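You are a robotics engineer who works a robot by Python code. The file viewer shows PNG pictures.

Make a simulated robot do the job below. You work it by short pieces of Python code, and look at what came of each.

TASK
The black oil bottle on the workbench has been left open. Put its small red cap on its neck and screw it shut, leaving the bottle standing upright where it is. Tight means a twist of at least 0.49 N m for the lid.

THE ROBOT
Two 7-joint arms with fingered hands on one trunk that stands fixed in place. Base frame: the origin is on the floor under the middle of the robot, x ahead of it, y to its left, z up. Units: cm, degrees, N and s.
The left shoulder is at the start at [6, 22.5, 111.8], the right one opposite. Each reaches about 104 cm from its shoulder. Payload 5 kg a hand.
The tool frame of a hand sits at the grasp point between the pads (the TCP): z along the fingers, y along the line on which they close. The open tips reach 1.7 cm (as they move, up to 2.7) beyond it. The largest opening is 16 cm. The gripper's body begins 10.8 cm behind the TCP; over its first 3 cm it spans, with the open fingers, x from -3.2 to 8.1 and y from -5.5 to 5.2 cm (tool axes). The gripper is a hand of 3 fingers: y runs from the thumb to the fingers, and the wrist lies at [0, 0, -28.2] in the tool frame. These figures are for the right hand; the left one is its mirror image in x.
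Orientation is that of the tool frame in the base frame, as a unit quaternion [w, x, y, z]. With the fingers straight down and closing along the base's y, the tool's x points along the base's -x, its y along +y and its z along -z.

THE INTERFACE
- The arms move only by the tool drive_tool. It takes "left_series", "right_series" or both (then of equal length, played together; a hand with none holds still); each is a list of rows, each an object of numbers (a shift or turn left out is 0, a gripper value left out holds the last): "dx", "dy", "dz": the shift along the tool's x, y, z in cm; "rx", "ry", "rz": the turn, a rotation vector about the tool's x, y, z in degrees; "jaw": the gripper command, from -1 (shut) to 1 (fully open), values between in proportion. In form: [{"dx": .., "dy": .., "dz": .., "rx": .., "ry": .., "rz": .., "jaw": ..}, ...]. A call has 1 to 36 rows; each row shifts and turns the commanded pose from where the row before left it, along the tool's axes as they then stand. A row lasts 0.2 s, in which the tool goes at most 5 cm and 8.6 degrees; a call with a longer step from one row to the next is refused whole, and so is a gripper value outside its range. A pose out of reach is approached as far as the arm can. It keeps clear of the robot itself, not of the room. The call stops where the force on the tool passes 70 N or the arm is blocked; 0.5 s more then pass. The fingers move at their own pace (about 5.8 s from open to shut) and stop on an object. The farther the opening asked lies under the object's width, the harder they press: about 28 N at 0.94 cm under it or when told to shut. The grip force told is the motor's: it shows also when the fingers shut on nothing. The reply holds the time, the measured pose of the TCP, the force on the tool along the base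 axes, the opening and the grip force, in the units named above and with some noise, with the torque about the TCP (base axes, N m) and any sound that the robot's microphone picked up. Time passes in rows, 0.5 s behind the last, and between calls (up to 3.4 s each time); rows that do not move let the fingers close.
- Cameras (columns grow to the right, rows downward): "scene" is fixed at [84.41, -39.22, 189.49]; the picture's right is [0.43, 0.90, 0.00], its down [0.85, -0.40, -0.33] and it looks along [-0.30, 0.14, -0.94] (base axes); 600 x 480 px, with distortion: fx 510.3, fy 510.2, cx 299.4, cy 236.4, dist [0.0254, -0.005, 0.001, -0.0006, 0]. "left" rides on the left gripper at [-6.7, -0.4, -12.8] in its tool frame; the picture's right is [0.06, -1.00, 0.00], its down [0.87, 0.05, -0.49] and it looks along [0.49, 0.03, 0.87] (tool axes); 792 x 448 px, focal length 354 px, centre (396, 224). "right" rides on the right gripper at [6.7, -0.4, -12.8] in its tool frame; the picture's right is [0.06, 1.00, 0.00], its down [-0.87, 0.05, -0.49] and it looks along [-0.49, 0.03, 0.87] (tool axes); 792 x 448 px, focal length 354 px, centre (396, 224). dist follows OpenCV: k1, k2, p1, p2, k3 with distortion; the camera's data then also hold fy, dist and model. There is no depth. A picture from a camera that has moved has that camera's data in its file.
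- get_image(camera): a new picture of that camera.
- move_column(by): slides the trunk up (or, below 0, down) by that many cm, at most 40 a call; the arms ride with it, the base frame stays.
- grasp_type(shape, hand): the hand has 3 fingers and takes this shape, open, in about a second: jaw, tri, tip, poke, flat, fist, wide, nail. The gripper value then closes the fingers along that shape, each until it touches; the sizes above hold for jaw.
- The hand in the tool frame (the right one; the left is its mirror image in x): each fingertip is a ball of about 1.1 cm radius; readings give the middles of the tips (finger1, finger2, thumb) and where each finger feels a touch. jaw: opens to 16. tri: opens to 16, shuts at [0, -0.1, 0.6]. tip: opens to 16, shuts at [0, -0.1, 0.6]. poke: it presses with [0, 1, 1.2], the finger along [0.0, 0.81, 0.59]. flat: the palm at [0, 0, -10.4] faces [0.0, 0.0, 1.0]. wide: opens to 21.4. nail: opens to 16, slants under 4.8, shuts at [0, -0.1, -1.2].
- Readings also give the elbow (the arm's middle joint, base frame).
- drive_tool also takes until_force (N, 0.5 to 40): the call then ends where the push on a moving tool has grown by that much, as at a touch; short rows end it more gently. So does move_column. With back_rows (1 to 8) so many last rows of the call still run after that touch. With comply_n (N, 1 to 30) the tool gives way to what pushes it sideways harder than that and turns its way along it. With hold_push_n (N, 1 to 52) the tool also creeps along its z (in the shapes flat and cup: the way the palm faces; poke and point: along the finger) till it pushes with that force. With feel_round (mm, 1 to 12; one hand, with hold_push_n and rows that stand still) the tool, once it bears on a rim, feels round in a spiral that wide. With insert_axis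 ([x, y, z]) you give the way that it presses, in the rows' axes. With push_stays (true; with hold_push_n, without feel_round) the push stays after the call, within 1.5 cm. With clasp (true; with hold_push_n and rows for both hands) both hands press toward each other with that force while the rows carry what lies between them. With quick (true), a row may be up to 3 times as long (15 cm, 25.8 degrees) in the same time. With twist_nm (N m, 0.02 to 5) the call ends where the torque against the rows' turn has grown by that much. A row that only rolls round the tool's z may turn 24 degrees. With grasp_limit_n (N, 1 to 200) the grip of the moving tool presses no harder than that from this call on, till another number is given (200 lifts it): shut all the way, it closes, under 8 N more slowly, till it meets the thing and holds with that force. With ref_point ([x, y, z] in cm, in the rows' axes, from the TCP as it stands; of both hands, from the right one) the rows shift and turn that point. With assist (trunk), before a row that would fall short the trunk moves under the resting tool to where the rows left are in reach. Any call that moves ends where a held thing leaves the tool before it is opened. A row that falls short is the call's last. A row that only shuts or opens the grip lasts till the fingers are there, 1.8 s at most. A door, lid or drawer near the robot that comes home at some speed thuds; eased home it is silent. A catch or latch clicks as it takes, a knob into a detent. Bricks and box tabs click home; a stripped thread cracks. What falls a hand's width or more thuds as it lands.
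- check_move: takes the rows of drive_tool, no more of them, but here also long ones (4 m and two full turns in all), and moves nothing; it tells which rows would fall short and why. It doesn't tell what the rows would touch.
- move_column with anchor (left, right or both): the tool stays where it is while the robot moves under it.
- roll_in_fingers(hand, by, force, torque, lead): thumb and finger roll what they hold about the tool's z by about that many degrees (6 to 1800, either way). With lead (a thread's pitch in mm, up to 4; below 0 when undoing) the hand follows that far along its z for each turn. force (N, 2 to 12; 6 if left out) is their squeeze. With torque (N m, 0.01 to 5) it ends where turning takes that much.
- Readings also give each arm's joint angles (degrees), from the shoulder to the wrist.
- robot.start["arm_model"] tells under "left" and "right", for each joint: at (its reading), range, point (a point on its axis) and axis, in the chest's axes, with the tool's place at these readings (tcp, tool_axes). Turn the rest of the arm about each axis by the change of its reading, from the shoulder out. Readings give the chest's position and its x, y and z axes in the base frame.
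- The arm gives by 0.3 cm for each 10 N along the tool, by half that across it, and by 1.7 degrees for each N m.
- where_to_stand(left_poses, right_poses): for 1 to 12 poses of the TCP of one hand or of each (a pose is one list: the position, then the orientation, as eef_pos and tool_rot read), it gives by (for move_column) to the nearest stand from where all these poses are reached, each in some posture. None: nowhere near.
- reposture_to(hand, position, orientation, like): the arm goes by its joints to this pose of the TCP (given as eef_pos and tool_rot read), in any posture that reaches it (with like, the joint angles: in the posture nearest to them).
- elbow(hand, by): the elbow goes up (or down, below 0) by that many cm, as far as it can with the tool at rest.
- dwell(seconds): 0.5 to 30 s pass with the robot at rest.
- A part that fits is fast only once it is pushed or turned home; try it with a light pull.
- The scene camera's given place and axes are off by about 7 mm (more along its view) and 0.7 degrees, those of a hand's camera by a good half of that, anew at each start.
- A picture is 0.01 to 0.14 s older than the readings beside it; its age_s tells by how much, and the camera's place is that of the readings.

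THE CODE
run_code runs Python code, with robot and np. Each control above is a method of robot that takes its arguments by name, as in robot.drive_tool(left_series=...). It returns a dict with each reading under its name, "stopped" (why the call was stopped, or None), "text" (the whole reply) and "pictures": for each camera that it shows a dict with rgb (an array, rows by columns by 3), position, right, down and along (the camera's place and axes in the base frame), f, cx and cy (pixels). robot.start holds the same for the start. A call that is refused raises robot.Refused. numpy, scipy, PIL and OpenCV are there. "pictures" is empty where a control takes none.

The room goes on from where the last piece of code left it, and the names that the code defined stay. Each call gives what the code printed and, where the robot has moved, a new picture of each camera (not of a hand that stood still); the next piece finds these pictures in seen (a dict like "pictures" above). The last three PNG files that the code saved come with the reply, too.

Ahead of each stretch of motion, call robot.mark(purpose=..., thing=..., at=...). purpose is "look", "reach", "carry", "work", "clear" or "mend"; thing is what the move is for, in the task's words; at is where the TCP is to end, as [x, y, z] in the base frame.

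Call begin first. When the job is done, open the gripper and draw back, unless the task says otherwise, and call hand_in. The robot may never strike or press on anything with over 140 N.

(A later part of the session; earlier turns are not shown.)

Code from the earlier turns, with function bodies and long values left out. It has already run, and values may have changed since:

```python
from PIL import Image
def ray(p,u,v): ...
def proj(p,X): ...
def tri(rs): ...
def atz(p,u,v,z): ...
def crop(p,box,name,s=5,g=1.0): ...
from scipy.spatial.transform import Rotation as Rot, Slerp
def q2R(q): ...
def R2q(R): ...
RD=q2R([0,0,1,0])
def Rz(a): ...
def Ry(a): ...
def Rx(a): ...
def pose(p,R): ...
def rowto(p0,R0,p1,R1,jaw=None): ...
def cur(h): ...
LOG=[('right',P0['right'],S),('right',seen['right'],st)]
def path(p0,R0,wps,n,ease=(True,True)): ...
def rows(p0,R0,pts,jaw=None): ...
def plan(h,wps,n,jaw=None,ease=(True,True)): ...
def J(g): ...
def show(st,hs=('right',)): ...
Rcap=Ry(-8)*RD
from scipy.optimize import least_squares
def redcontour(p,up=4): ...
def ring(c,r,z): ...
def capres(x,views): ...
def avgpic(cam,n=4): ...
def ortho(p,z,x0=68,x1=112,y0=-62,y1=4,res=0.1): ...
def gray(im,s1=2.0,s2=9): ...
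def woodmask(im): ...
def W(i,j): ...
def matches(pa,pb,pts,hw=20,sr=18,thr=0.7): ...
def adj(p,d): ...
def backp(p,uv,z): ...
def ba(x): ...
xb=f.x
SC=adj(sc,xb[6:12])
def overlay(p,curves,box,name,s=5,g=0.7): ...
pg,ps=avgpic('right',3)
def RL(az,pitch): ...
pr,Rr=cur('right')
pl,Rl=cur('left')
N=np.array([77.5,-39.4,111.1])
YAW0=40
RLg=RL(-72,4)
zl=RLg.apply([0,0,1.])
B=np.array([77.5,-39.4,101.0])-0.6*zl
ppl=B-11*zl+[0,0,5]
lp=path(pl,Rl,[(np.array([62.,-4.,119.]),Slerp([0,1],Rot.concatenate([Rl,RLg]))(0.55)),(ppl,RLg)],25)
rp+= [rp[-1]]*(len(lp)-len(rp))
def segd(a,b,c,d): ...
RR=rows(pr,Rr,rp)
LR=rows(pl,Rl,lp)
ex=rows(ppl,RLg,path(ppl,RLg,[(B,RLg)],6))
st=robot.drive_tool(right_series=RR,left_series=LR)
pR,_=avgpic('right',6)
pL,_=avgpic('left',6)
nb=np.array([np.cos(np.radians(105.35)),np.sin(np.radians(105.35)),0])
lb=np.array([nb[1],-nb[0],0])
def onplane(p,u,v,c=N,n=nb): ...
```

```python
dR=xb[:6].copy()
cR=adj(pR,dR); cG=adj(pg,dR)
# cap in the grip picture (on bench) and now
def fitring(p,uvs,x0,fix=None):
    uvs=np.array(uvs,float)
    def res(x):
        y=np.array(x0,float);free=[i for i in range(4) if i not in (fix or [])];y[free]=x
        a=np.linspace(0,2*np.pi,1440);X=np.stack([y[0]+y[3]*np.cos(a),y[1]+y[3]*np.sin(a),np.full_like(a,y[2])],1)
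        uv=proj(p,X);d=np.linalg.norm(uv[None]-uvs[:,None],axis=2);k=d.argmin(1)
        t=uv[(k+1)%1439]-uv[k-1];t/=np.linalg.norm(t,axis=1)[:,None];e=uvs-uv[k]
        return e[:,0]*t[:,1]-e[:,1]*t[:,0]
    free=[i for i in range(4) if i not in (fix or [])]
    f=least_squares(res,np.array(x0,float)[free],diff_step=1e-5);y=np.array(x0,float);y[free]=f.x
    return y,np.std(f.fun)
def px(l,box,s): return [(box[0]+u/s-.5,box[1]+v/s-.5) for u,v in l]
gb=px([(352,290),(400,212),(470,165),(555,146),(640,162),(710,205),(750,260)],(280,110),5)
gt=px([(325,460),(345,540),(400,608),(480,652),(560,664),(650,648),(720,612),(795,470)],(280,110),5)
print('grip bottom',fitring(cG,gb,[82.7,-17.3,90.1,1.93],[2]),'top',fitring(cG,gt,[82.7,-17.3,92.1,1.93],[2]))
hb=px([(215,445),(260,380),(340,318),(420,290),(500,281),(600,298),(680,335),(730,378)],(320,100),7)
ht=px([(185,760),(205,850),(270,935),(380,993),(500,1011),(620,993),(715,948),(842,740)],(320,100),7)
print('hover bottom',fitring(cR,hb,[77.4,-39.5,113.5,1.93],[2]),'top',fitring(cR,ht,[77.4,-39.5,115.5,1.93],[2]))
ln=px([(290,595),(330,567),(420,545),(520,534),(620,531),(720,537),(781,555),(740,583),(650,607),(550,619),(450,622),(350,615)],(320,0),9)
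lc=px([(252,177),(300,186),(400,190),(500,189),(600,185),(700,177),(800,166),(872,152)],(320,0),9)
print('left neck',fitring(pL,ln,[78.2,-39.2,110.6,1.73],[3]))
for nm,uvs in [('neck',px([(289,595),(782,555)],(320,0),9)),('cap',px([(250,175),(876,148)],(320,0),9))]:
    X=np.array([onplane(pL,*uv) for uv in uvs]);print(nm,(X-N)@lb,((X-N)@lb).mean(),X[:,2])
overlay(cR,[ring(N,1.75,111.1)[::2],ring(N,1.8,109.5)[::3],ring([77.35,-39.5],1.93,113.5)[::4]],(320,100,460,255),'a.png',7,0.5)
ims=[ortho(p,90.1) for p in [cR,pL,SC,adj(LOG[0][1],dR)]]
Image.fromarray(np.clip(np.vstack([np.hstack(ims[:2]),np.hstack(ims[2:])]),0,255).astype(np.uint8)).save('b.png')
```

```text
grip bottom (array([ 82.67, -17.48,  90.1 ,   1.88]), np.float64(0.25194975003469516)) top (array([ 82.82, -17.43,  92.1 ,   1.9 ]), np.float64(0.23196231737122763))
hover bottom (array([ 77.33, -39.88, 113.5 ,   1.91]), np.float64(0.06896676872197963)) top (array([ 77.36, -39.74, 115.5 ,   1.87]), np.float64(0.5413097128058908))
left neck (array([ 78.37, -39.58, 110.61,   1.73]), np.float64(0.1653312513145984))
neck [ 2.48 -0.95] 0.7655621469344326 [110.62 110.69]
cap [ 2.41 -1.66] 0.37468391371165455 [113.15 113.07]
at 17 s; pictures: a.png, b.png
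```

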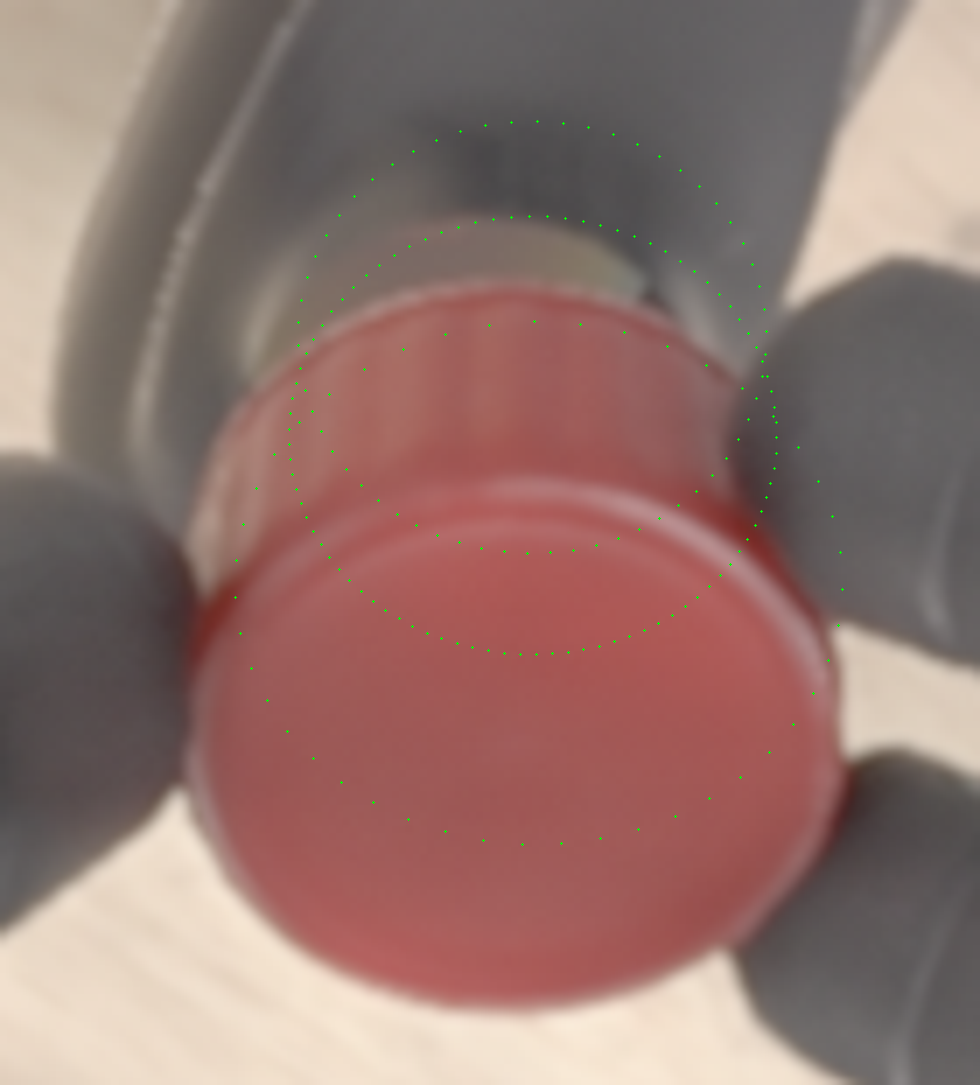

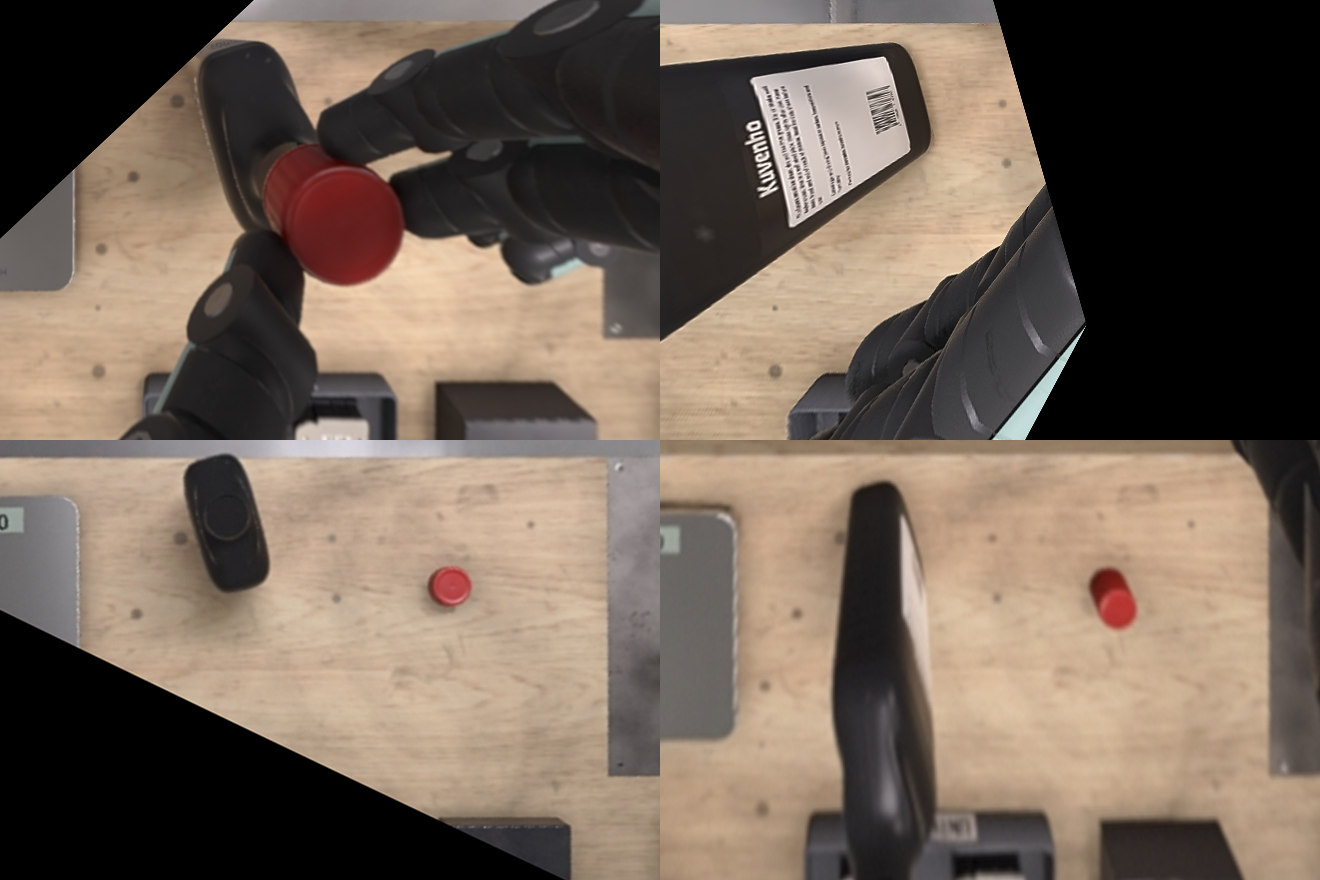

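```python
B=np.array([77.78,-39.22,101.0])-0.6*zl
robot.mark(purpose="reach",thing="black oil bottle",at=[float(v) for v in B])
r=plan('left',[(B,RLg)],9,J(14.8))+[dict(jaw=-1)]*4
st=robot.drive_tool(left_series=r,grasp_limit_n=20);show(st,('left','right'))
```

```text
stopped: None
time_s: 22.0
left_eef_pos: [77.73, -38.64, 100.92]
left_tool_rot: [0.555, 0.428, 0.591, -0.4]
left_wrist_force: [0.4, 0.2, 0.0]
left_mean force: [0.62, 0.16, 0.43]
left_moment: [0.01, 0.02, -0.03]
left_finger_gap: 10.96
left_grasp_force: 20.0
left_shape: jaw
left_fingertips: [[-1.51, 6.52, 0.59], [1.49, 6.48, 0.69], [-0.03, -6.8, 0.54]]
left_touch: [[-1.53, 5.83, 0.67], [1.5, 5.73, 0.65], [0.02, -5.92, 0.27]]
left_joint angles: [-2.8, 114.8, 93.9, 39.5, -44.9, 29.2, -4.8]
left_elbow: [42.45, 11.7, 106.37]
right_eef_pos: [77.27, -39.58, 115.54]
right_tool_rot: [0.064, -0.339, 0.938, 0.025]
right_wrist_force: [0.1, -0.4, 0.9]
right_mean force: [-0.59, -0.09, -0.06]
right_moment: [-0.01, 0.0, -0.01]
right_finger_gap: 2.94
right_grasp_force: 19.5
right_shape: jaw
right_fingertips: [[1.47, 2.26, 0.67], [-1.54, 2.63, 0.63], [0.06, -2.56, 0.42]]
right_touch: [[1.0, 1.69, 0.76], [-1.11, 1.87, 0.51], [-0.21, -1.73, 0.44]]
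right_joint angles: [9.7, 53.0, 4.1, 31.0, -50.9, 106.7, -172.9]
right_elbow: [40.04, -34.82, 137.99]
left joints allow a turn about the tool's z of: [170.0, -220.0]
trunk travel left (down, up): [-58.9, 0.1]
chest position: [0.07, 0.03, 120.13]
at 22 s; pictures: scene, left
```

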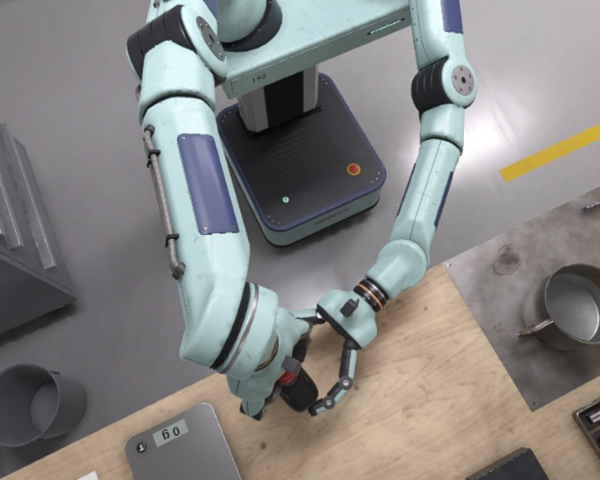

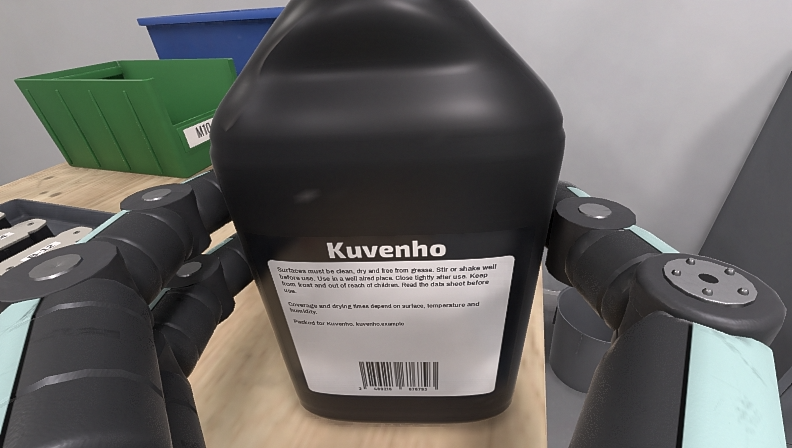

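```python
stL=st;pL2=seen['left']
pR2,_=avgpic('right',8)
print(pR2['position'],pR['position'])
crop(pR2,(320,100,460,255),'a.png',7,0.5)
a=np.hstack([pR['rgb'][0:200,310:480],pR2['rgb'][0:200,310:480]])
a=(np.clip(a/255,0,1)**0.5*255);d=np.clip(128+4*(pR2['rgb']-pR['rgb'])[0:200,310:480],0,255)
Image.fromarray(np.hstack([a,d]).astype(np.uint8)).resize((510*3,600),Image.BICUBIC).save('b.png')
```

```text
[ 71.31 -45.34 127.12] [ 71.31 -45.35 127.13]
at 22 s; pictures: a.png, b.png
```

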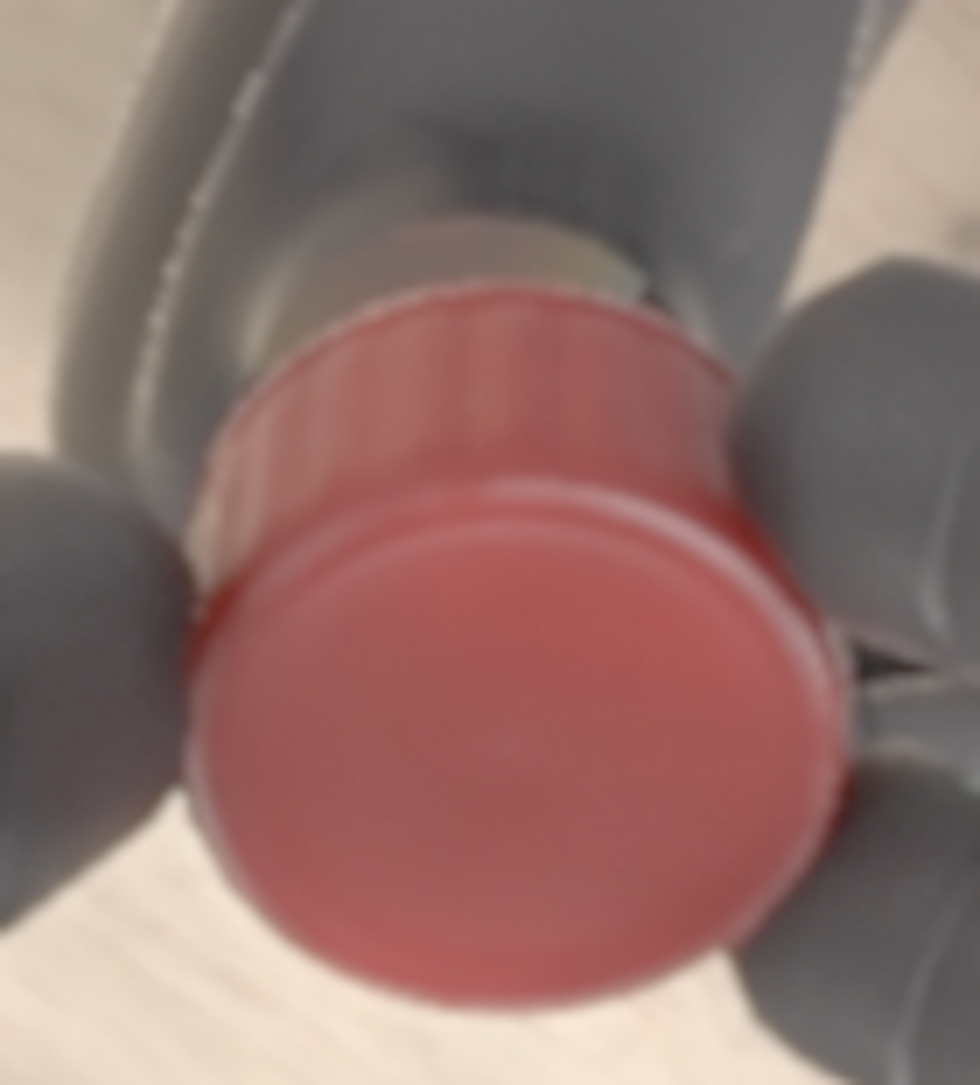

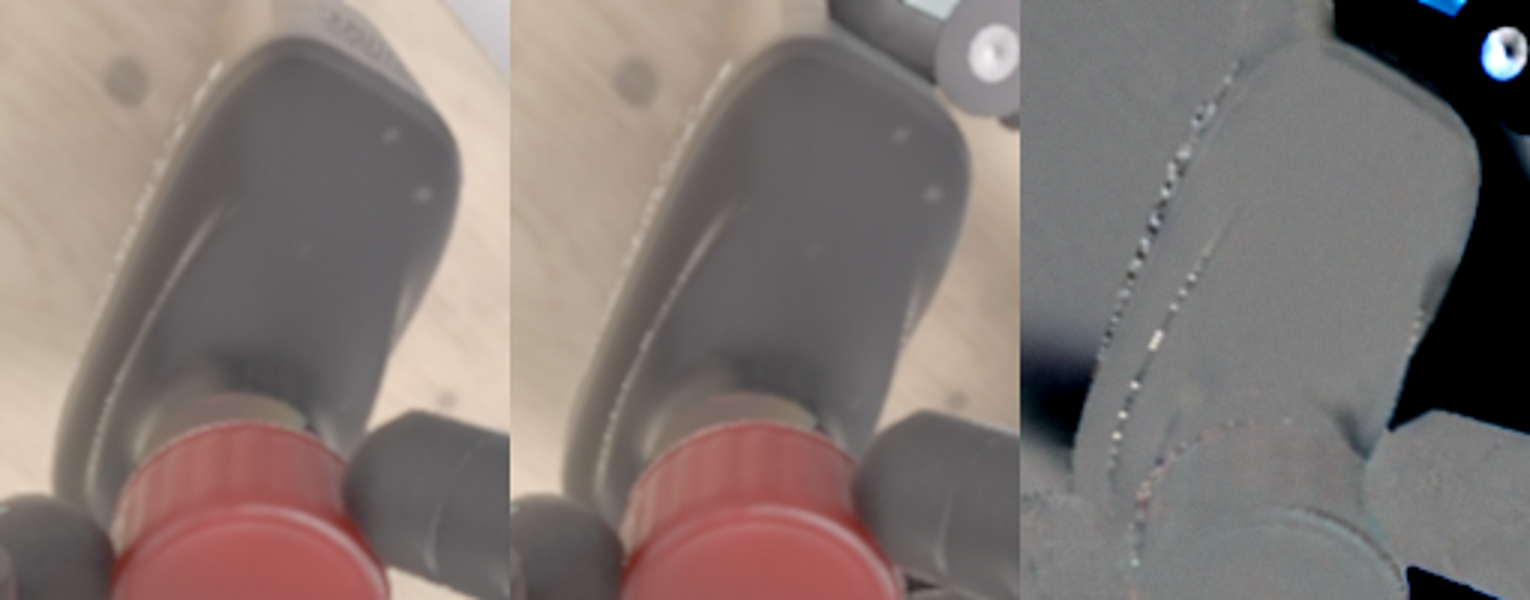

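```python
rim=px([(300,283),(370,238),(475,215),(560,230),(620,260),(655,288)],(320,100),7)
print('rim',fitring(cR,rim,[77.8,-39.7,111.04,1.72],[2,3]),fitring(cR,rim,[77.8,-39.7,111.04,1.72],[2]))
cL=adj(pL,np.array([0.45,-0.45,0,0,0,0.]))
nk,_=fitring(cL,ln,[77.8,-39.2,111.0,1.72],[1]);print(nk,_)
def tring(c,r,dz,tx,ty):
    X=ring([0,0],r,dz);return Rot.from_rotvec(np.radians(tx)*lb+np.radians(ty)*nb).apply(X)+c
cc=np.array([nk[0]-0.38,nk[1]-0.11,nk[2]+2.47])
overlay(cL,[ring(nk,nk[3],nk[2])[::3]]+[tring(cc,2.0,dz,0,0)[::3] for dz in (0,0.8)],(320,0,460,110),'a.png',9,0.6)
d=np.clip(128+2*(pR['rgb']*1.1-pg['rgb'])[125:255,330:460],0,255)
Image.fromarray(np.hstack([pg['rgb'][125:255,330:460],pR['rgb'][125:255,330:460],d]).astype(np.uint8)).resize((390*4,520),Image.BICUBIC).save('b.png')
```

```text
rim (array([ 77.76, -39.7 , 111.04,   1.72]), np.float64(0.07985743946476992)) (array([ 77.78, -39.69, 111.04,   1.73]), np.float64(0.07127198028573148))
[ 77.71 -39.2  111.08   1.67] 0.1652988686943578
at 22 s; pictures: a.png, b.png
```

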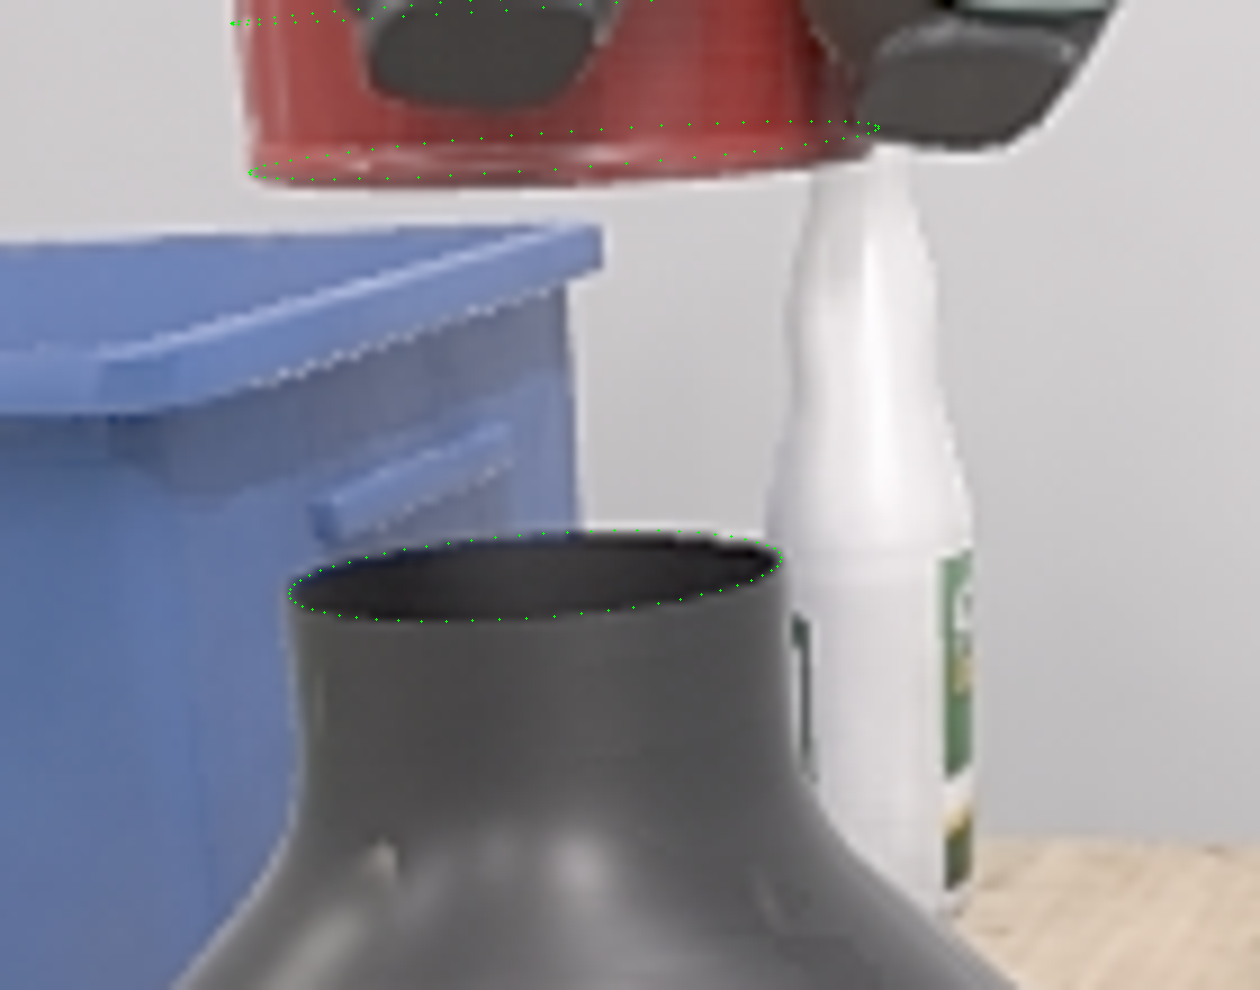

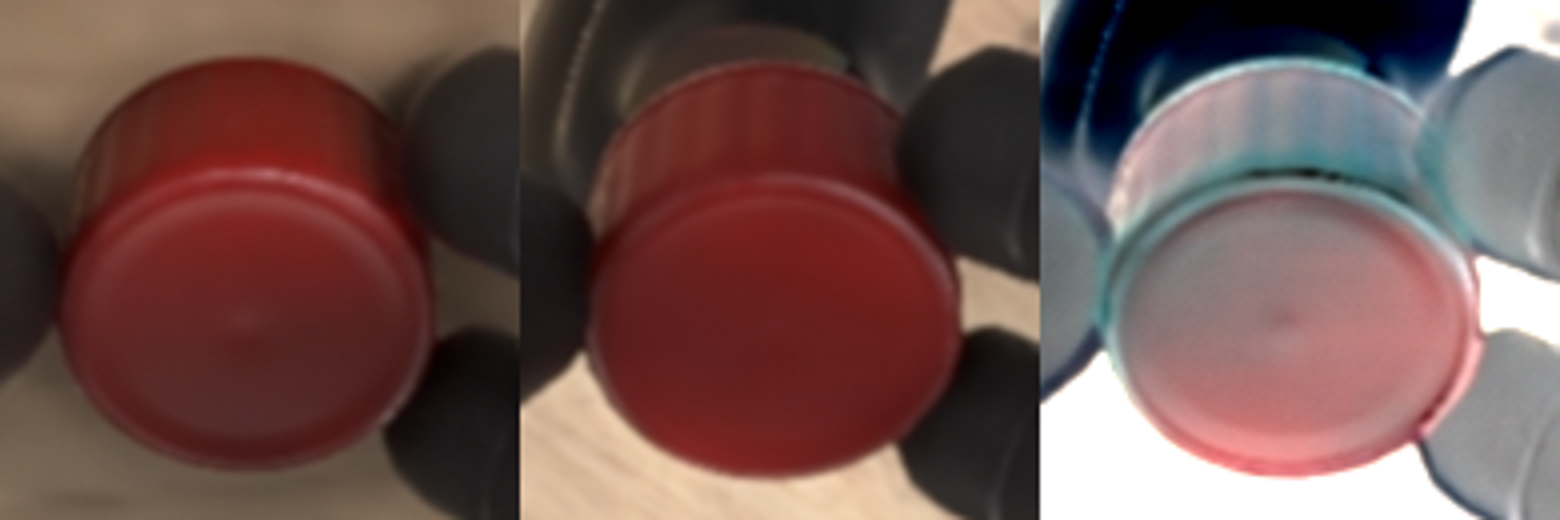

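```python
pr,Rr=cur('right')
CB=np.array([-0.07,0.17,2.1])
cb=pr+Rr.apply(CB)
R1=Rz(-8)*Rot.from_rotvec(np.radians(1.3)*nb)*Rr
cb1=cb+[0.39,0.13,-1.9]
p1=cb1-R1.apply(CB)
pts=path(pr,Rr,[(p1,R1)],6,ease=(True,False))+[(p1-[0,0,0.15*k],R1) for k in range(1,17)]
r=rows(pr,Rr,pts)
c=robot.check_move(right_series=r)['text'];print(c,cb1,[round(np.linalg.norm(p-28.2*R.apply([0,0,1.])-[6.06,-22.45,120.15]),2) for p,R in pts])
if 'every row' in c:
    robot.mark(purpose="carry",thing="small red cap",at=[float(p1[0]),float(p1[1]),112.0])
    st=robot.drive_tool(right_series=r,until_force=4);show(st,('left','right'))
```

```text
every row is in reach
right fingertips at the last pose, as now bent (base frame): [[75.2, -38.1, 110.4], [77.6, -36.3, 110.8], [79.1, -41.5, 110.8]] [ 77.82 -39.09 111.57] [np.float64(74.8), np.float64(74.78), np.float64(74.76), np.float64(74.74), np.float64(74.73), np.float64(74.72), np.float64(74.68), np.float64(74.64), np.float64(74.59), np.float64(74.55), np.float64(74.51), np.float64(74.47), np.float64(74.43), np.float64(74.38), np.float64(74.34), np.float64(74.3), np.float64(74.26), np.float64(74.22), np.float64(74.18), np.float64(74.14), np.float64(74.11), np.float64(74.07)]
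stopped: stopped in row 15 (right hand): the force on the tool changed by as much as was asked; the commanded pose now lies on the row's line, as far along as the tool got
time_s: 25.4
left_eef_pos: [77.73, -38.63, 100.92]
left_tool_rot: [0.555, 0.428, 0.591, -0.4]
left_wrist_force: [0.1, 0.9, 1.3]
left_moment: [-0.04, 0.01, 0.03]
left_finger_gap: 10.95
left_grasp_force: 19.8
left_shape: jaw
left_fingertips: [[-1.51, 6.52, 0.59], [1.51, 6.44, 0.59], [-0.03, -6.8, 0.54]]
left_touch: [[-1.5, 5.83, 0.67], [1.47, 5.66, 0.73], [0.05, -5.95, 0.29]]
left_joint angles: [-2.8, 114.9, 93.9, 39.5, -44.8, 29.1, -4.8]
left_elbow: [42.45, 11.7, 106.37]
right_eef_pos: [77.64, -39.43, 112.77]
right_tool_rot: [0.059, -0.273, 0.96, 0.022]
right_wrist_force: [-0.2, -0.1, 0.5]
right_moment: [-0.01, 0.03, -0.02]
right_finger_gap: 2.92
right_grasp_force: 28.0
right_shape: jaw
right_fingertips: [[1.47, 2.26, 0.67], [-1.54, 2.46, 0.57], [0.06, -2.56, 0.42]]
right_touch: [[1.02, 1.7, 0.58], [-1.13, 1.89, 0.51], [-0.22, -1.76, 0.48]]
right_joint angles: [10.0, 53.1, 3.7, 35.1, -49.0, 101.0, -161.3]
right_elbow: [40.03, -35.22, 137.8]
right joints allow a turn about the tool's z of: [350.0, -10.0]
trunk travel left (down, up): [-58.9, 0.1]
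chest position: [0.02, -0.02, 120.04]
stopped in row 15 (right hand): the force on the tool changed by as much as was asked; the commanded pose now lies on the row's line, as far along as the tool got
at 25 s; pictures: scene, right
```

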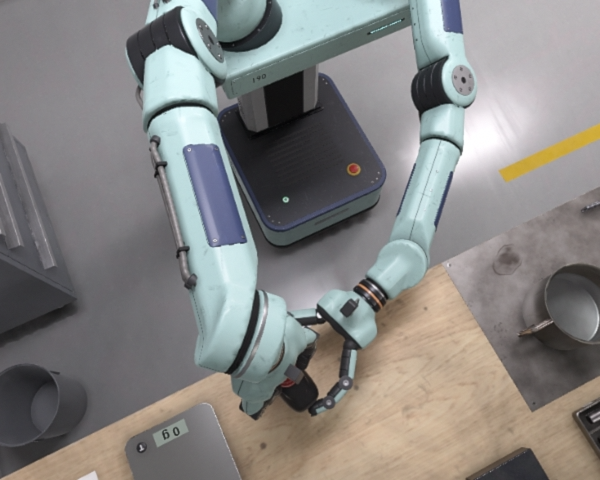

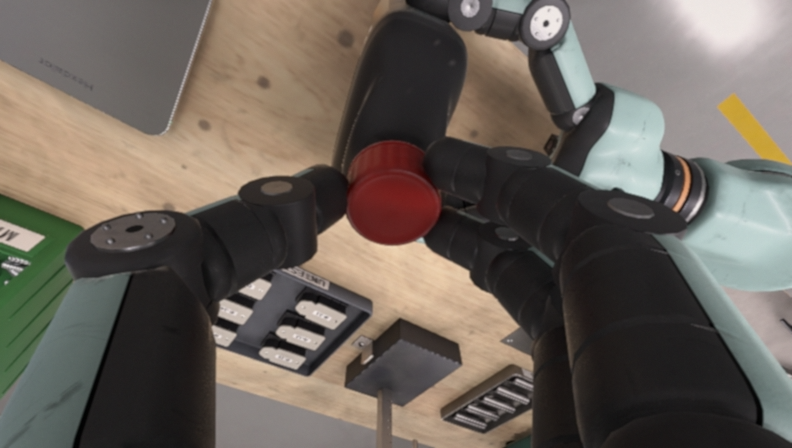

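```python
pr,Rr=cur('right')
DN=[float(v) for v in Rr.inv().apply([0,0,-1.])];print(DN)
robot.mark(purpose="work",thing="small red cap",at=[float(v) for v in pr])
st=robot.drive_tool(right_series=[{}]*5,hold_push_n=8,insert_axis=DN);show(st,('left','right'))
pr,Rr=cur('right');print(pr+Rr.apply(CB))
```

```text
[0.12528022365897606, -0.010025057644581406, 0.9920707453499371]
stopped: None
time_s: 26.6
left_eef_pos: [77.72, -38.63, 100.92]
left_tool_rot: [0.555, 0.428, 0.591, -0.4]
left_wrist_force: [0.8, -0.1, 0.2]
left_mean force: [1.34, 0.01, -0.04]
left_moment: [0.0, 0.05, 0.02]
left_finger_gap: 10.98
left_grasp_force: 20.5
left_shape: jaw
left_fingertips: [[-1.51, 6.52, 0.59], [1.51, 6.44, 0.59], [-0.03, -6.8, 0.54]]
left_touch: [[-1.52, 5.83, 0.75], [1.47, 5.7, 0.67], [0.03, -5.87, 0.35]]
left_joint angles: [-2.9, 114.9, 94.0, 39.3, -44.8, 29.2, -4.9]
left_elbow: [42.36, 11.27, 106.32]
right_eef_pos: [77.64, -39.43, 112.72]
right_tool_rot: [0.06, -0.273, 0.96, 0.022]
right_wrist_force: [-0.2, -0.4, 7.3]
right_mean force: [-0.33, -0.23, 6.15]
right_moment: [-0.02, 0.01, -0.02]
right_finger_gap: 3.01
right_grasp_force: 27.7
right_shape: jaw
right_fingertips: [[1.49, 2.29, 0.52], [-1.54, 2.46, 0.57], [0.06, -2.56, 0.42]]
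right_touch: [[1.0, 1.69, 0.55], [-1.1, 1.88, 0.53], [-0.23, -1.78, 0.41]]
right_joint angles: [10.1, 52.9, 3.9, 35.8, -48.8, 100.3, -160.9]
right_elbow: [39.88, -35.0, 137.85]
right joints allow a turn about the tool's z of: [350.0, -10.0]
trunk travel left (down, up): [-58.9, 0.1]
chest position: [-0.01, -0.01, 120.05]
[ 77.83 -39.09 110.65]
at 27 s; pictures: scene
```

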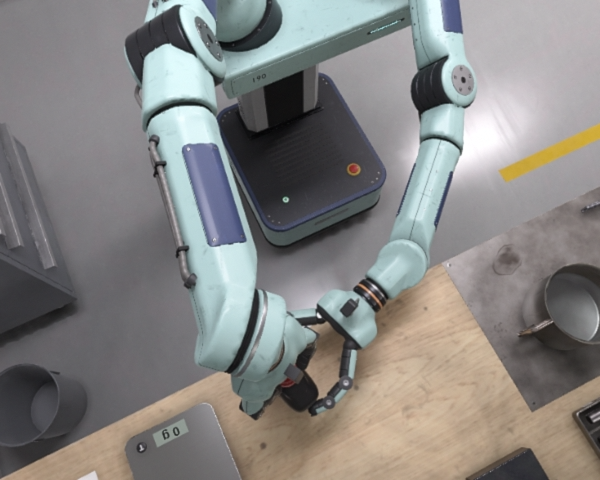

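```python
SH=np.array([6.0,-22.48,120.08])
def reach(p,R): return float(np.linalg.norm(p-28.2*R.apply([0,0,1.])-SH))
def turnpts(p,R,c,angs,dz=0):
    return [(c+Rz(-a).apply(p-c)+[0,0,dz*a/360],Rz(-a)*R) for a in angs]
pr,Rr=cur('right')
AX=pr+Rr.apply([-0.2,0.16,0.5]);print(AX)
angs=np.cumsum([3,6]+[8]*12+[4])
pts=turnpts(pr,Rr,AX,angs);print(angs[-1],[round(reach(*x),2) for x in pts])
r=rows(pr,Rr,pts)
c=robot.check_move(right_series=r)['text'];print(c)
if 'every row' in c:
    robot.mark(purpose="work",thing="small red cap",at=[float(v) for v in pts[-1][0]])
    st=robot.drive_tool(right_series=r,hold_push_n=7,insert_axis=DN,twist_nm=0.6);show(st,('left','right'))
    pr,Rr=cur('right');print(pr+Rr.apply([-0.2,0.16,0.5]),Rr.inv().apply([0,0,-1.]))
```

```text
[ 77.78 -39.15 112.25]
109 [74.09, 73.8, 73.47, 73.2, 72.99, 72.86, 72.8, 72.81, 72.91, 73.07, 73.31, 73.61, 73.97, 74.38, 74.6]
every row is in reach
right fingertips at the last pose, as now bent (base frame): [[79.6, -37.0, 111.6], [80.4, -39.8, 111.9], [75.1, -39.5, 111.9]]
stopped: None
time_s: 30.1
left_eef_pos: [77.72, -38.62, 100.93]
left_tool_rot: [0.554, 0.429, 0.59, -0.401]
left_wrist_force: [2.3, 0.6, 0.2]
left_moment: [0.03, -0.02, -0.04]
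left_finger_gap: 10.98
left_grasp_force: 19.8
left_shape: jaw
left_fingertips: [[-1.51, 6.52, 0.59], [1.51, 6.44, 0.59], [-0.03, -6.8, 0.54]]
left_touch: [[-1.51, 5.9, 0.62], [1.52, 5.68, 0.68], [-0.01, -5.86, 0.27]]
left_joint angles: [-2.9, 114.9, 94.0, 39.2, -44.8, 29.4, -5.0]
left_elbow: [42.36, 11.27, 106.32]
right_eef_pos: [77.55, -38.69, 112.51]
right_tool_rot: [0.054, 0.62, 0.782, -0.036]
right_wrist_force: [-2.0, -0.8, 7.2]
right_moment: [-0.01, -0.01, 0.06]
right_finger_gap: 3.02
right_grasp_force: 27.9
right_shape: jaw
right_fingertips: [[1.49, 2.29, 0.52], [-1.54, 2.46, 0.57], [0.06, -2.56, 0.42]]
right_touch: [[0.99, 1.66, 0.6], [-1.12, 1.92, 0.52], [-0.21, -1.81, 0.41]]
right_joint angles: [-0.6, 56.2, -16.7, 33.8, -44.6, 102.3, -53.0]
right_elbow: [41.75, -29.76, 137.79]
right joints allow a turn about the tool's z of: [240.0, -120.0]
trunk travel left (down, up): [-58.9, 0.1]
chest position: [-0.01, -0.01, 120.05]
[ 77.77 -38.91 112.04] [ 0.13 -0.01  0.99]
at 30 s; pictures: scene, right
```

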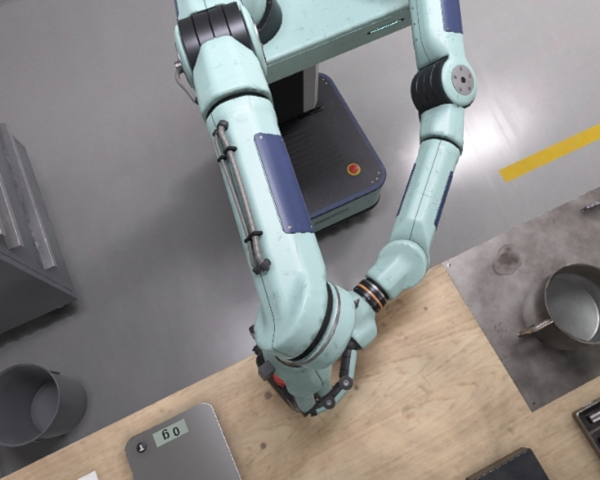

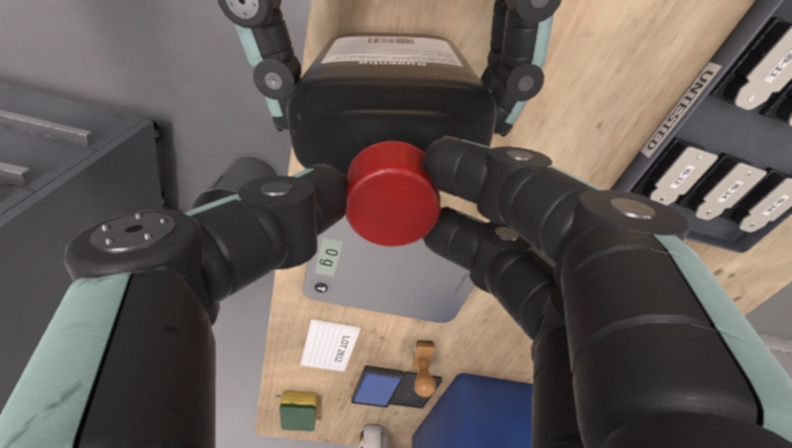

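```python
TOT=109
AX=np.array([77.75,-39.05,111.62]);GPt=np.array([-0.05,0.12,0.55])
def gpose(yaw,phi,tilt,ax):
    a=np.radians(167+phi);w=np.array([np.cos(a),np.sin(a),0])
    R=Rot.from_rotvec(np.cross([0,0,1.],w)*np.radians(tilt))*Rz(yaw)*RD
    return ax-R.apply(GPt),R
def decomp(R):
    u=-R.apply([0,0,1.]);tilt=np.degrees(np.arccos(u[2]));phi=(np.degrees(np.arctan2(u[1],u[0]))-167+180)%360-180
    w=u*[1,1,0];w/=np.linalg.norm(w)
    Y=Rot.from_rotvec(np.cross([0,0,1.],w)*np.radians(tilt)).inv()*R*RD.inv()
    return np.array([Y.as_rotvec(degrees=True)[2],phi,tilt])
def windback(G1,ax,n=20):
    pr,Rr=cur('right');G0=decomp(Rr);a0=pr+Rr.apply(GPt)
    v=np.ones(n);v[0]=v[-1]=0.5;t=np.cumsum(v)/v.sum()
    pts=[gpose(*(G0+(np.array(G1)-G0)*x),a0+(ax-a0)*min(1,3*x)) for x in t]
    return [dict(jaw=J(5.0))]+rows(pr,Rr,pts,J(5.0))+[dict(jaw=-1)]*3,pts
G1=(37,70,9.5)
r,pts=windback(G1,AX);print(decomp(Rr),[round(reach(*x),2) for x in pts])
angs=np.cumsum([3,6]+[8]*16+[4]);tp=turnpts(*pts[-1],AX,angs);print(angs[-1],[round(reach(*x),2) for x in tp])
c=robot.check_move(right_series=r+rows(*pts[-1],tp[::2]))['text'];print(c)
if 'every row' in c:
    robot.mark(purpose="work",thing="small red cap",at=[float(v) for v in pts[-1][0]])
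    st=robot.drive_tool(right_series=r);show(st,('left','right'))
    pr,Rr=cur('right');print(pr+Rr.apply(GPt),decomp(Rr))
```

```text
[-76.82 -59.1    7.44] [74.22, 73.84, 73.48, 73.15, 72.87, 72.62, 72.43, 72.29, 72.2, 72.18, 72.22, 72.32, 72.48, 72.71, 73.0, 73.34, 73.73, 74.17, 74.65, 74.91]
141 [74.67, 74.22, 73.65, 73.13, 72.67, 72.29, 71.99, 71.77, 71.65, 71.62, 71.69, 71.86, 72.12, 72.46, 72.88, 73.36, 73.91, 74.5, 74.81]
every row is in reach
right fingertips at the last pose, as now bent (base frame): [[80.3, -38.2, 111.3], [79.7, -41.1, 111.7], [75.1, -38.4, 111.4]]
stopped: None
time_s: 38.4
left_eef_pos: [77.72, -38.62, 100.92]
left_tool_rot: [0.554, 0.428, 0.591, -0.4]
left_wrist_force: [-0.2, 0.6, 1.4]
left_mean force: [-0.71, 1.2, 0.76]
left_moment: [0.0, -0.03, -0.03]
left_finger_gap: 10.91
left_grasp_force: 20.0
left_shape: jaw
left_fingertips: [[-1.51, 6.52, 0.59], [1.51, 6.44, 0.59], [-0.03, -6.8, 0.54]]
left_touch: [[-1.53, 5.63, 0.75], [1.59, 5.65, 0.67], [-0.04, -5.96, 0.31]]
left_joint angles: [-2.8, 114.8, 93.9, 39.5, -44.8, 29.2, -4.9]
left_elbow: [42.42, 11.75, 106.34]
right_eef_pos: [77.95, -39.38, 112.0]
right_tool_rot: [0.063, -0.314, 0.946, 0.051]
right_wrist_force: [2.3, -1.1, -0.4]
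right_mean force: [1.6, -0.9, -0.2]
right_moment: [-0.04, -0.02, 0.04]
right_finger_gap: 2.96
right_grasp_force: 24.3
right_shape: jaw
right_fingertips: [[1.45, 2.52, 0.58], [-1.45, 2.54, 0.61], [-0.02, -2.5, 0.5]]
right_touch: [[1.18, 1.76, 0.67], [-1.18, 1.83, 0.48], [0.14, -1.71, 0.48]]
right_joint angles: [11.5, 56.1, 4.4, 29.9, -48.1, 105.4, -170.4]
right_elbow: [40.9, -35.75, 135.8]
right joints allow a turn about the tool's z of: [360.0, 0.0]
trunk travel left (down, up): [-58.9, 0.1]
chest position: [0.04, -0.03, 120.05]
[ 77.97 -39.18 111.47] [36.72 70.35  9.3 ]
at 38 s; pictures: scene, right
```

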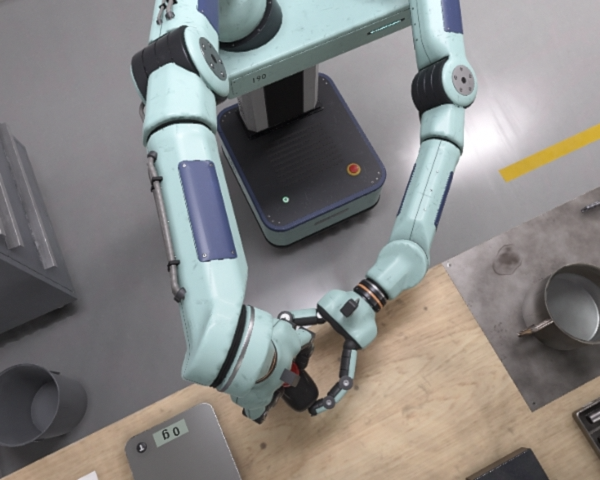

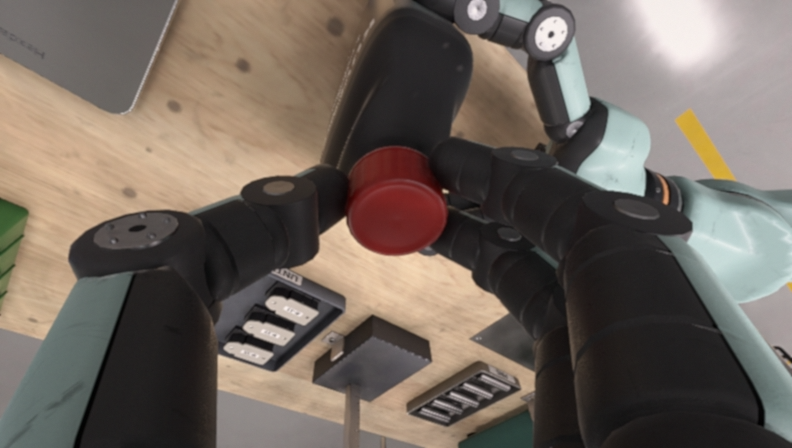

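```python
def stroke(angs,tw,push=6):
    global st
    pr,Rr=cur('right');y0=decomp(Rr)[0]
    DN=[float(v) for v in Rr.inv().apply([0,0,-1.])]
    ax=pr+Rr.apply([0.0,0.2,0.55])
    pts=turnpts(pr,Rr,ax,angs);r=rows(pr,Rr,pts)
    c=robot.check_move(right_series=r)['text']
    if 'every row' not in c: print(c);return 0
    robot.mark(purpose="work",thing="small red cap",at=[float(v) for v in pts[-1][0]])
    st=robot.drive_tool(right_series=r,hold_push_n=push,insert_axis=DN,twist_nm=tw);show(st,('left','right'))
    pr,Rr=cur('right');print(ax,pr+Rr.apply([0.0,0.2,0.55]),decomp(Rr))
    return y0-decomp(Rr)[0]
TOT+=stroke(np.cumsum([3,6]+[8]*16+[4]),0.3);print(TOT)
```

```text
stopped: None
time_s: 42.6
left_eef_pos: [77.71, -38.65, 100.92]
left_tool_rot: [0.553, 0.43, 0.591, -0.4]
left_wrist_force: [2.6, -1.1, -0.9]
left_moment: [-0.02, 0.04, -0.16]
left_finger_gap: 10.91
left_grasp_force: 20.0
left_shape: jaw
left_fingertips: [[-1.51, 6.52, 0.59], [1.51, 6.44, 0.59], [-0.03, -6.8, 0.54]]
left_touch: [[-1.55, 5.74, 0.62], [1.48, 5.71, 0.63], [0.02, -5.9, 0.29]]
left_joint angles: [-3.0, 114.8, 94.1, 39.0, -44.8, 29.6, -5.3]
left_elbow: [42.33, 11.3, 106.19]
right_eef_pos: [77.47, -39.03, 111.63]
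right_tool_rot: [0.071, 0.784, 0.616, -0.04]
right_wrist_force: [-1.7, 1.1, 8.0]
right_moment: [0.04, 0.02, 0.24]
right_finger_gap: 2.98
right_grasp_force: 28.0
right_shape: jaw
right_fingertips: [[1.45, 2.52, 0.58], [-1.45, 2.54, 0.61], [-0.02, -2.5, 0.5]]
right_touch: [[1.12, 1.75, 0.57], [-1.21, 1.96, 0.5], [0.1, -1.72, 0.47]]
right_joint angles: [-2.8, 57.7, -23.3, 34.2, -40.6, 101.5, -26.5]
right_elbow: [41.9, -28.66, 137.82]
right joints allow a turn about the tool's z of: [210.0, -150.0]
trunk travel left (down, up): [-58.9, 0.1]
chest position: [-0.01, -0.01, 120.05]
[ 77.88 -39.15 111.47] [ 77.68 -39.16 111.1 ] [-103.69  -68.24    9.35]
249.4100237889847
at 43 s; pictures: scene, right
```

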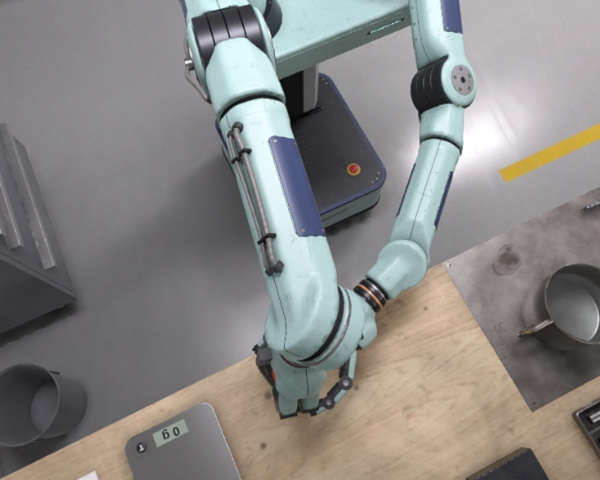

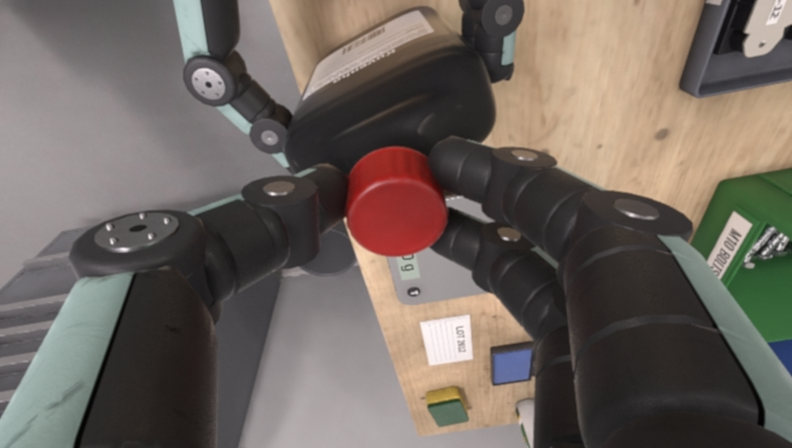

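```python
AX=np.array([77.72,-39.15,111.25])
r,pts=windback((-18,17,9.0),AX,n=12)
c=robot.check_move(right_series=r)['text'];print(c)
if 'every row' in c:
    robot.mark(purpose="work",thing="small red cap",at=[float(v) for v in pts[-1][0]])
    st=robot.drive_tool(right_series=r);show(st,('left','right'))
    pr,Rr=cur('right');print(pr+Rr.apply(GPt),decomp(Rr))
```

```text
every row is in reach
right fingertips at the last pose, as now bent (base frame): [[77.0, -36.4, 110.8], [79.9, -37.3, 111.2], [76.8, -41.6, 110.8]]
stopped: None
time_s: 48.7
left_eef_pos: [77.72, -38.62, 100.92]
left_tool_rot: [0.554, 0.429, 0.591, -0.4]
left_wrist_force: [0.6, 1.2, 0.4]
left_mean force: [-0.23, 0.43, 0.83]
left_moment: [-0.03, 0.01, -0.04]
left_finger_gap: 10.9
left_grasp_force: 20.0
left_shape: jaw
left_fingertips: [[-1.51, 6.52, 0.59], [1.51, 6.44, 0.59], [-0.03, -6.8, 0.54]]
left_touch: [[-1.56, 5.66, 0.67], [1.55, 5.68, 0.75], [-0.03, -5.84, 0.38]]
left_joint angles: [-2.8, 114.8, 93.9, 39.5, -44.8, 29.2, -4.9]
left_elbow: [42.46, 11.44, 106.21]
right_eef_pos: [77.48, -39.22, 111.41]
right_tool_rot: [0.075, 0.16, 0.984, 0.016]
right_wrist_force: [-0.1, -0.1, 0.1]
right_mean force: [0.22, 0.09, 0.22]
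right_moment: [0.01, -0.01, 0.01]
right_finger_gap: 3.13
right_grasp_force: 24.6
right_shape: jaw
right_fingertips: [[1.45, 2.52, 0.58], [-1.44, 2.55, 0.61], [-0.07, -2.65, 0.39]]
right_touch: [[1.03, 1.77, 0.66], [-1.24, 1.76, 0.59], [0.04, -1.67, 0.56]]
right_joint angles: [6.4, 47.7, -3.8, 49.0, -40.5, 85.4, -103.0]
right_elbow: [38.07, -34.32, 141.33]
right joints allow a turn about the tool's z of: [330.0, -70.0]
trunk travel left (down, up): [-58.9, 0.1]
chest position: [0.03, -0.02, 120.05]
[ 77.65 -39.12 110.88] [-18.47  15.81   8.8 ]
at 49 s; pictures: scene, right
```

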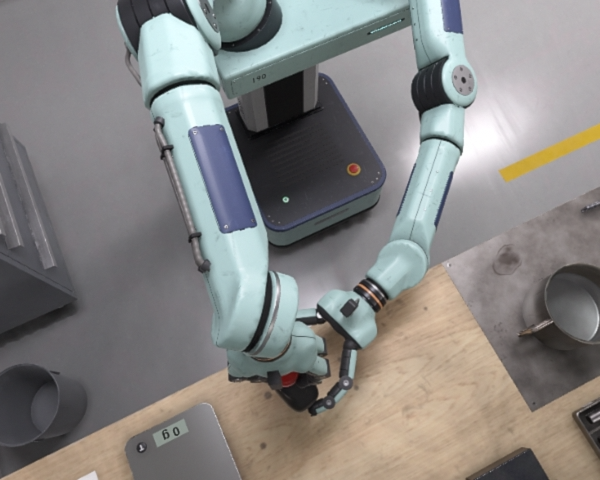

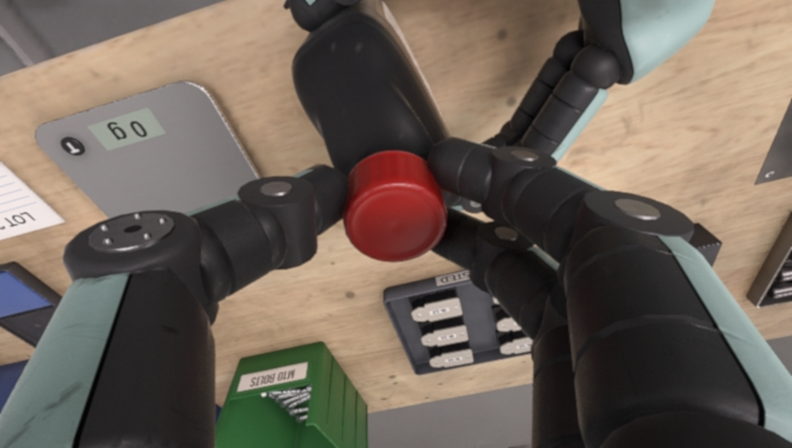

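```python
TOT+=stroke(np.cumsum([2.5]*32),0.6,push=5);print(TOT)
```

```text
stopped: stopped in row 8 (right hand): the torque grew by the amount asked; the commanded pose is now the measured one
time_s: 52.4
left_eef_pos: [77.58, -38.71, 101.04]
left_tool_rot: [0.549, 0.436, 0.586, -0.407]
left_wrist_force: [3.4, 0.3, -0.9]
left_moment: [0.03, 0.03, -0.31]
left_finger_gap: 10.9
left_grasp_force: 20.3
left_shape: jaw
left_fingertips: [[-1.51, 6.52, 0.59], [1.51, 6.44, 0.59], [-0.03, -6.8, 0.54]]
left_touch: [[-1.44, 5.83, 0.65], [1.46, 5.68, 0.74], [0.0, -5.86, 0.29]]
left_joint angles: [-3.6, 114.6, 94.6, 37.3, -44.6, 32.3, -7.1]
left_elbow: [42.48, 10.94, 106.79]
right_eef_pos: [77.45, -39.31, 111.35]
right_tool_rot: [0.077, 0.292, 0.953, 0.006]
right_wrist_force: [-2.0, 0.1, 0.7]
right_moment: [0.01, 0.03, 0.36]
right_finger_gap: 3.07
right_grasp_force: 28.4
right_shape: jaw
right_fingertips: [[1.54, 2.39, 0.66], [-1.44, 2.55, 0.61], [-0.07, -2.65, 0.39]]
right_touch: [[1.26, 1.72, 0.6], [-1.19, 1.76, 0.57], [0.03, -1.69, 0.51]]
right_joint angles: [3.9, 47.4, -7.2, 50.6, -39.9, 83.8, -86.3]
right_elbow: [38.21, -33.39, 141.97]
right joints allow a turn about the tool's z of: [320.0, -90.0]
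trunk travel left (down, up): [-58.9, 0.1]
chest position: [0.02, -0.03, 120.04]
stopped in row 8 (right hand): the torque grew by the amount asked; the commanded pose is now the measured one
[ 77.63 -39.03 110.88] [ 77.64 -39.16 110.82] [-34.07   0.42   8.86]
265.0091224038427
at 52 s; pictures: scene, right
```

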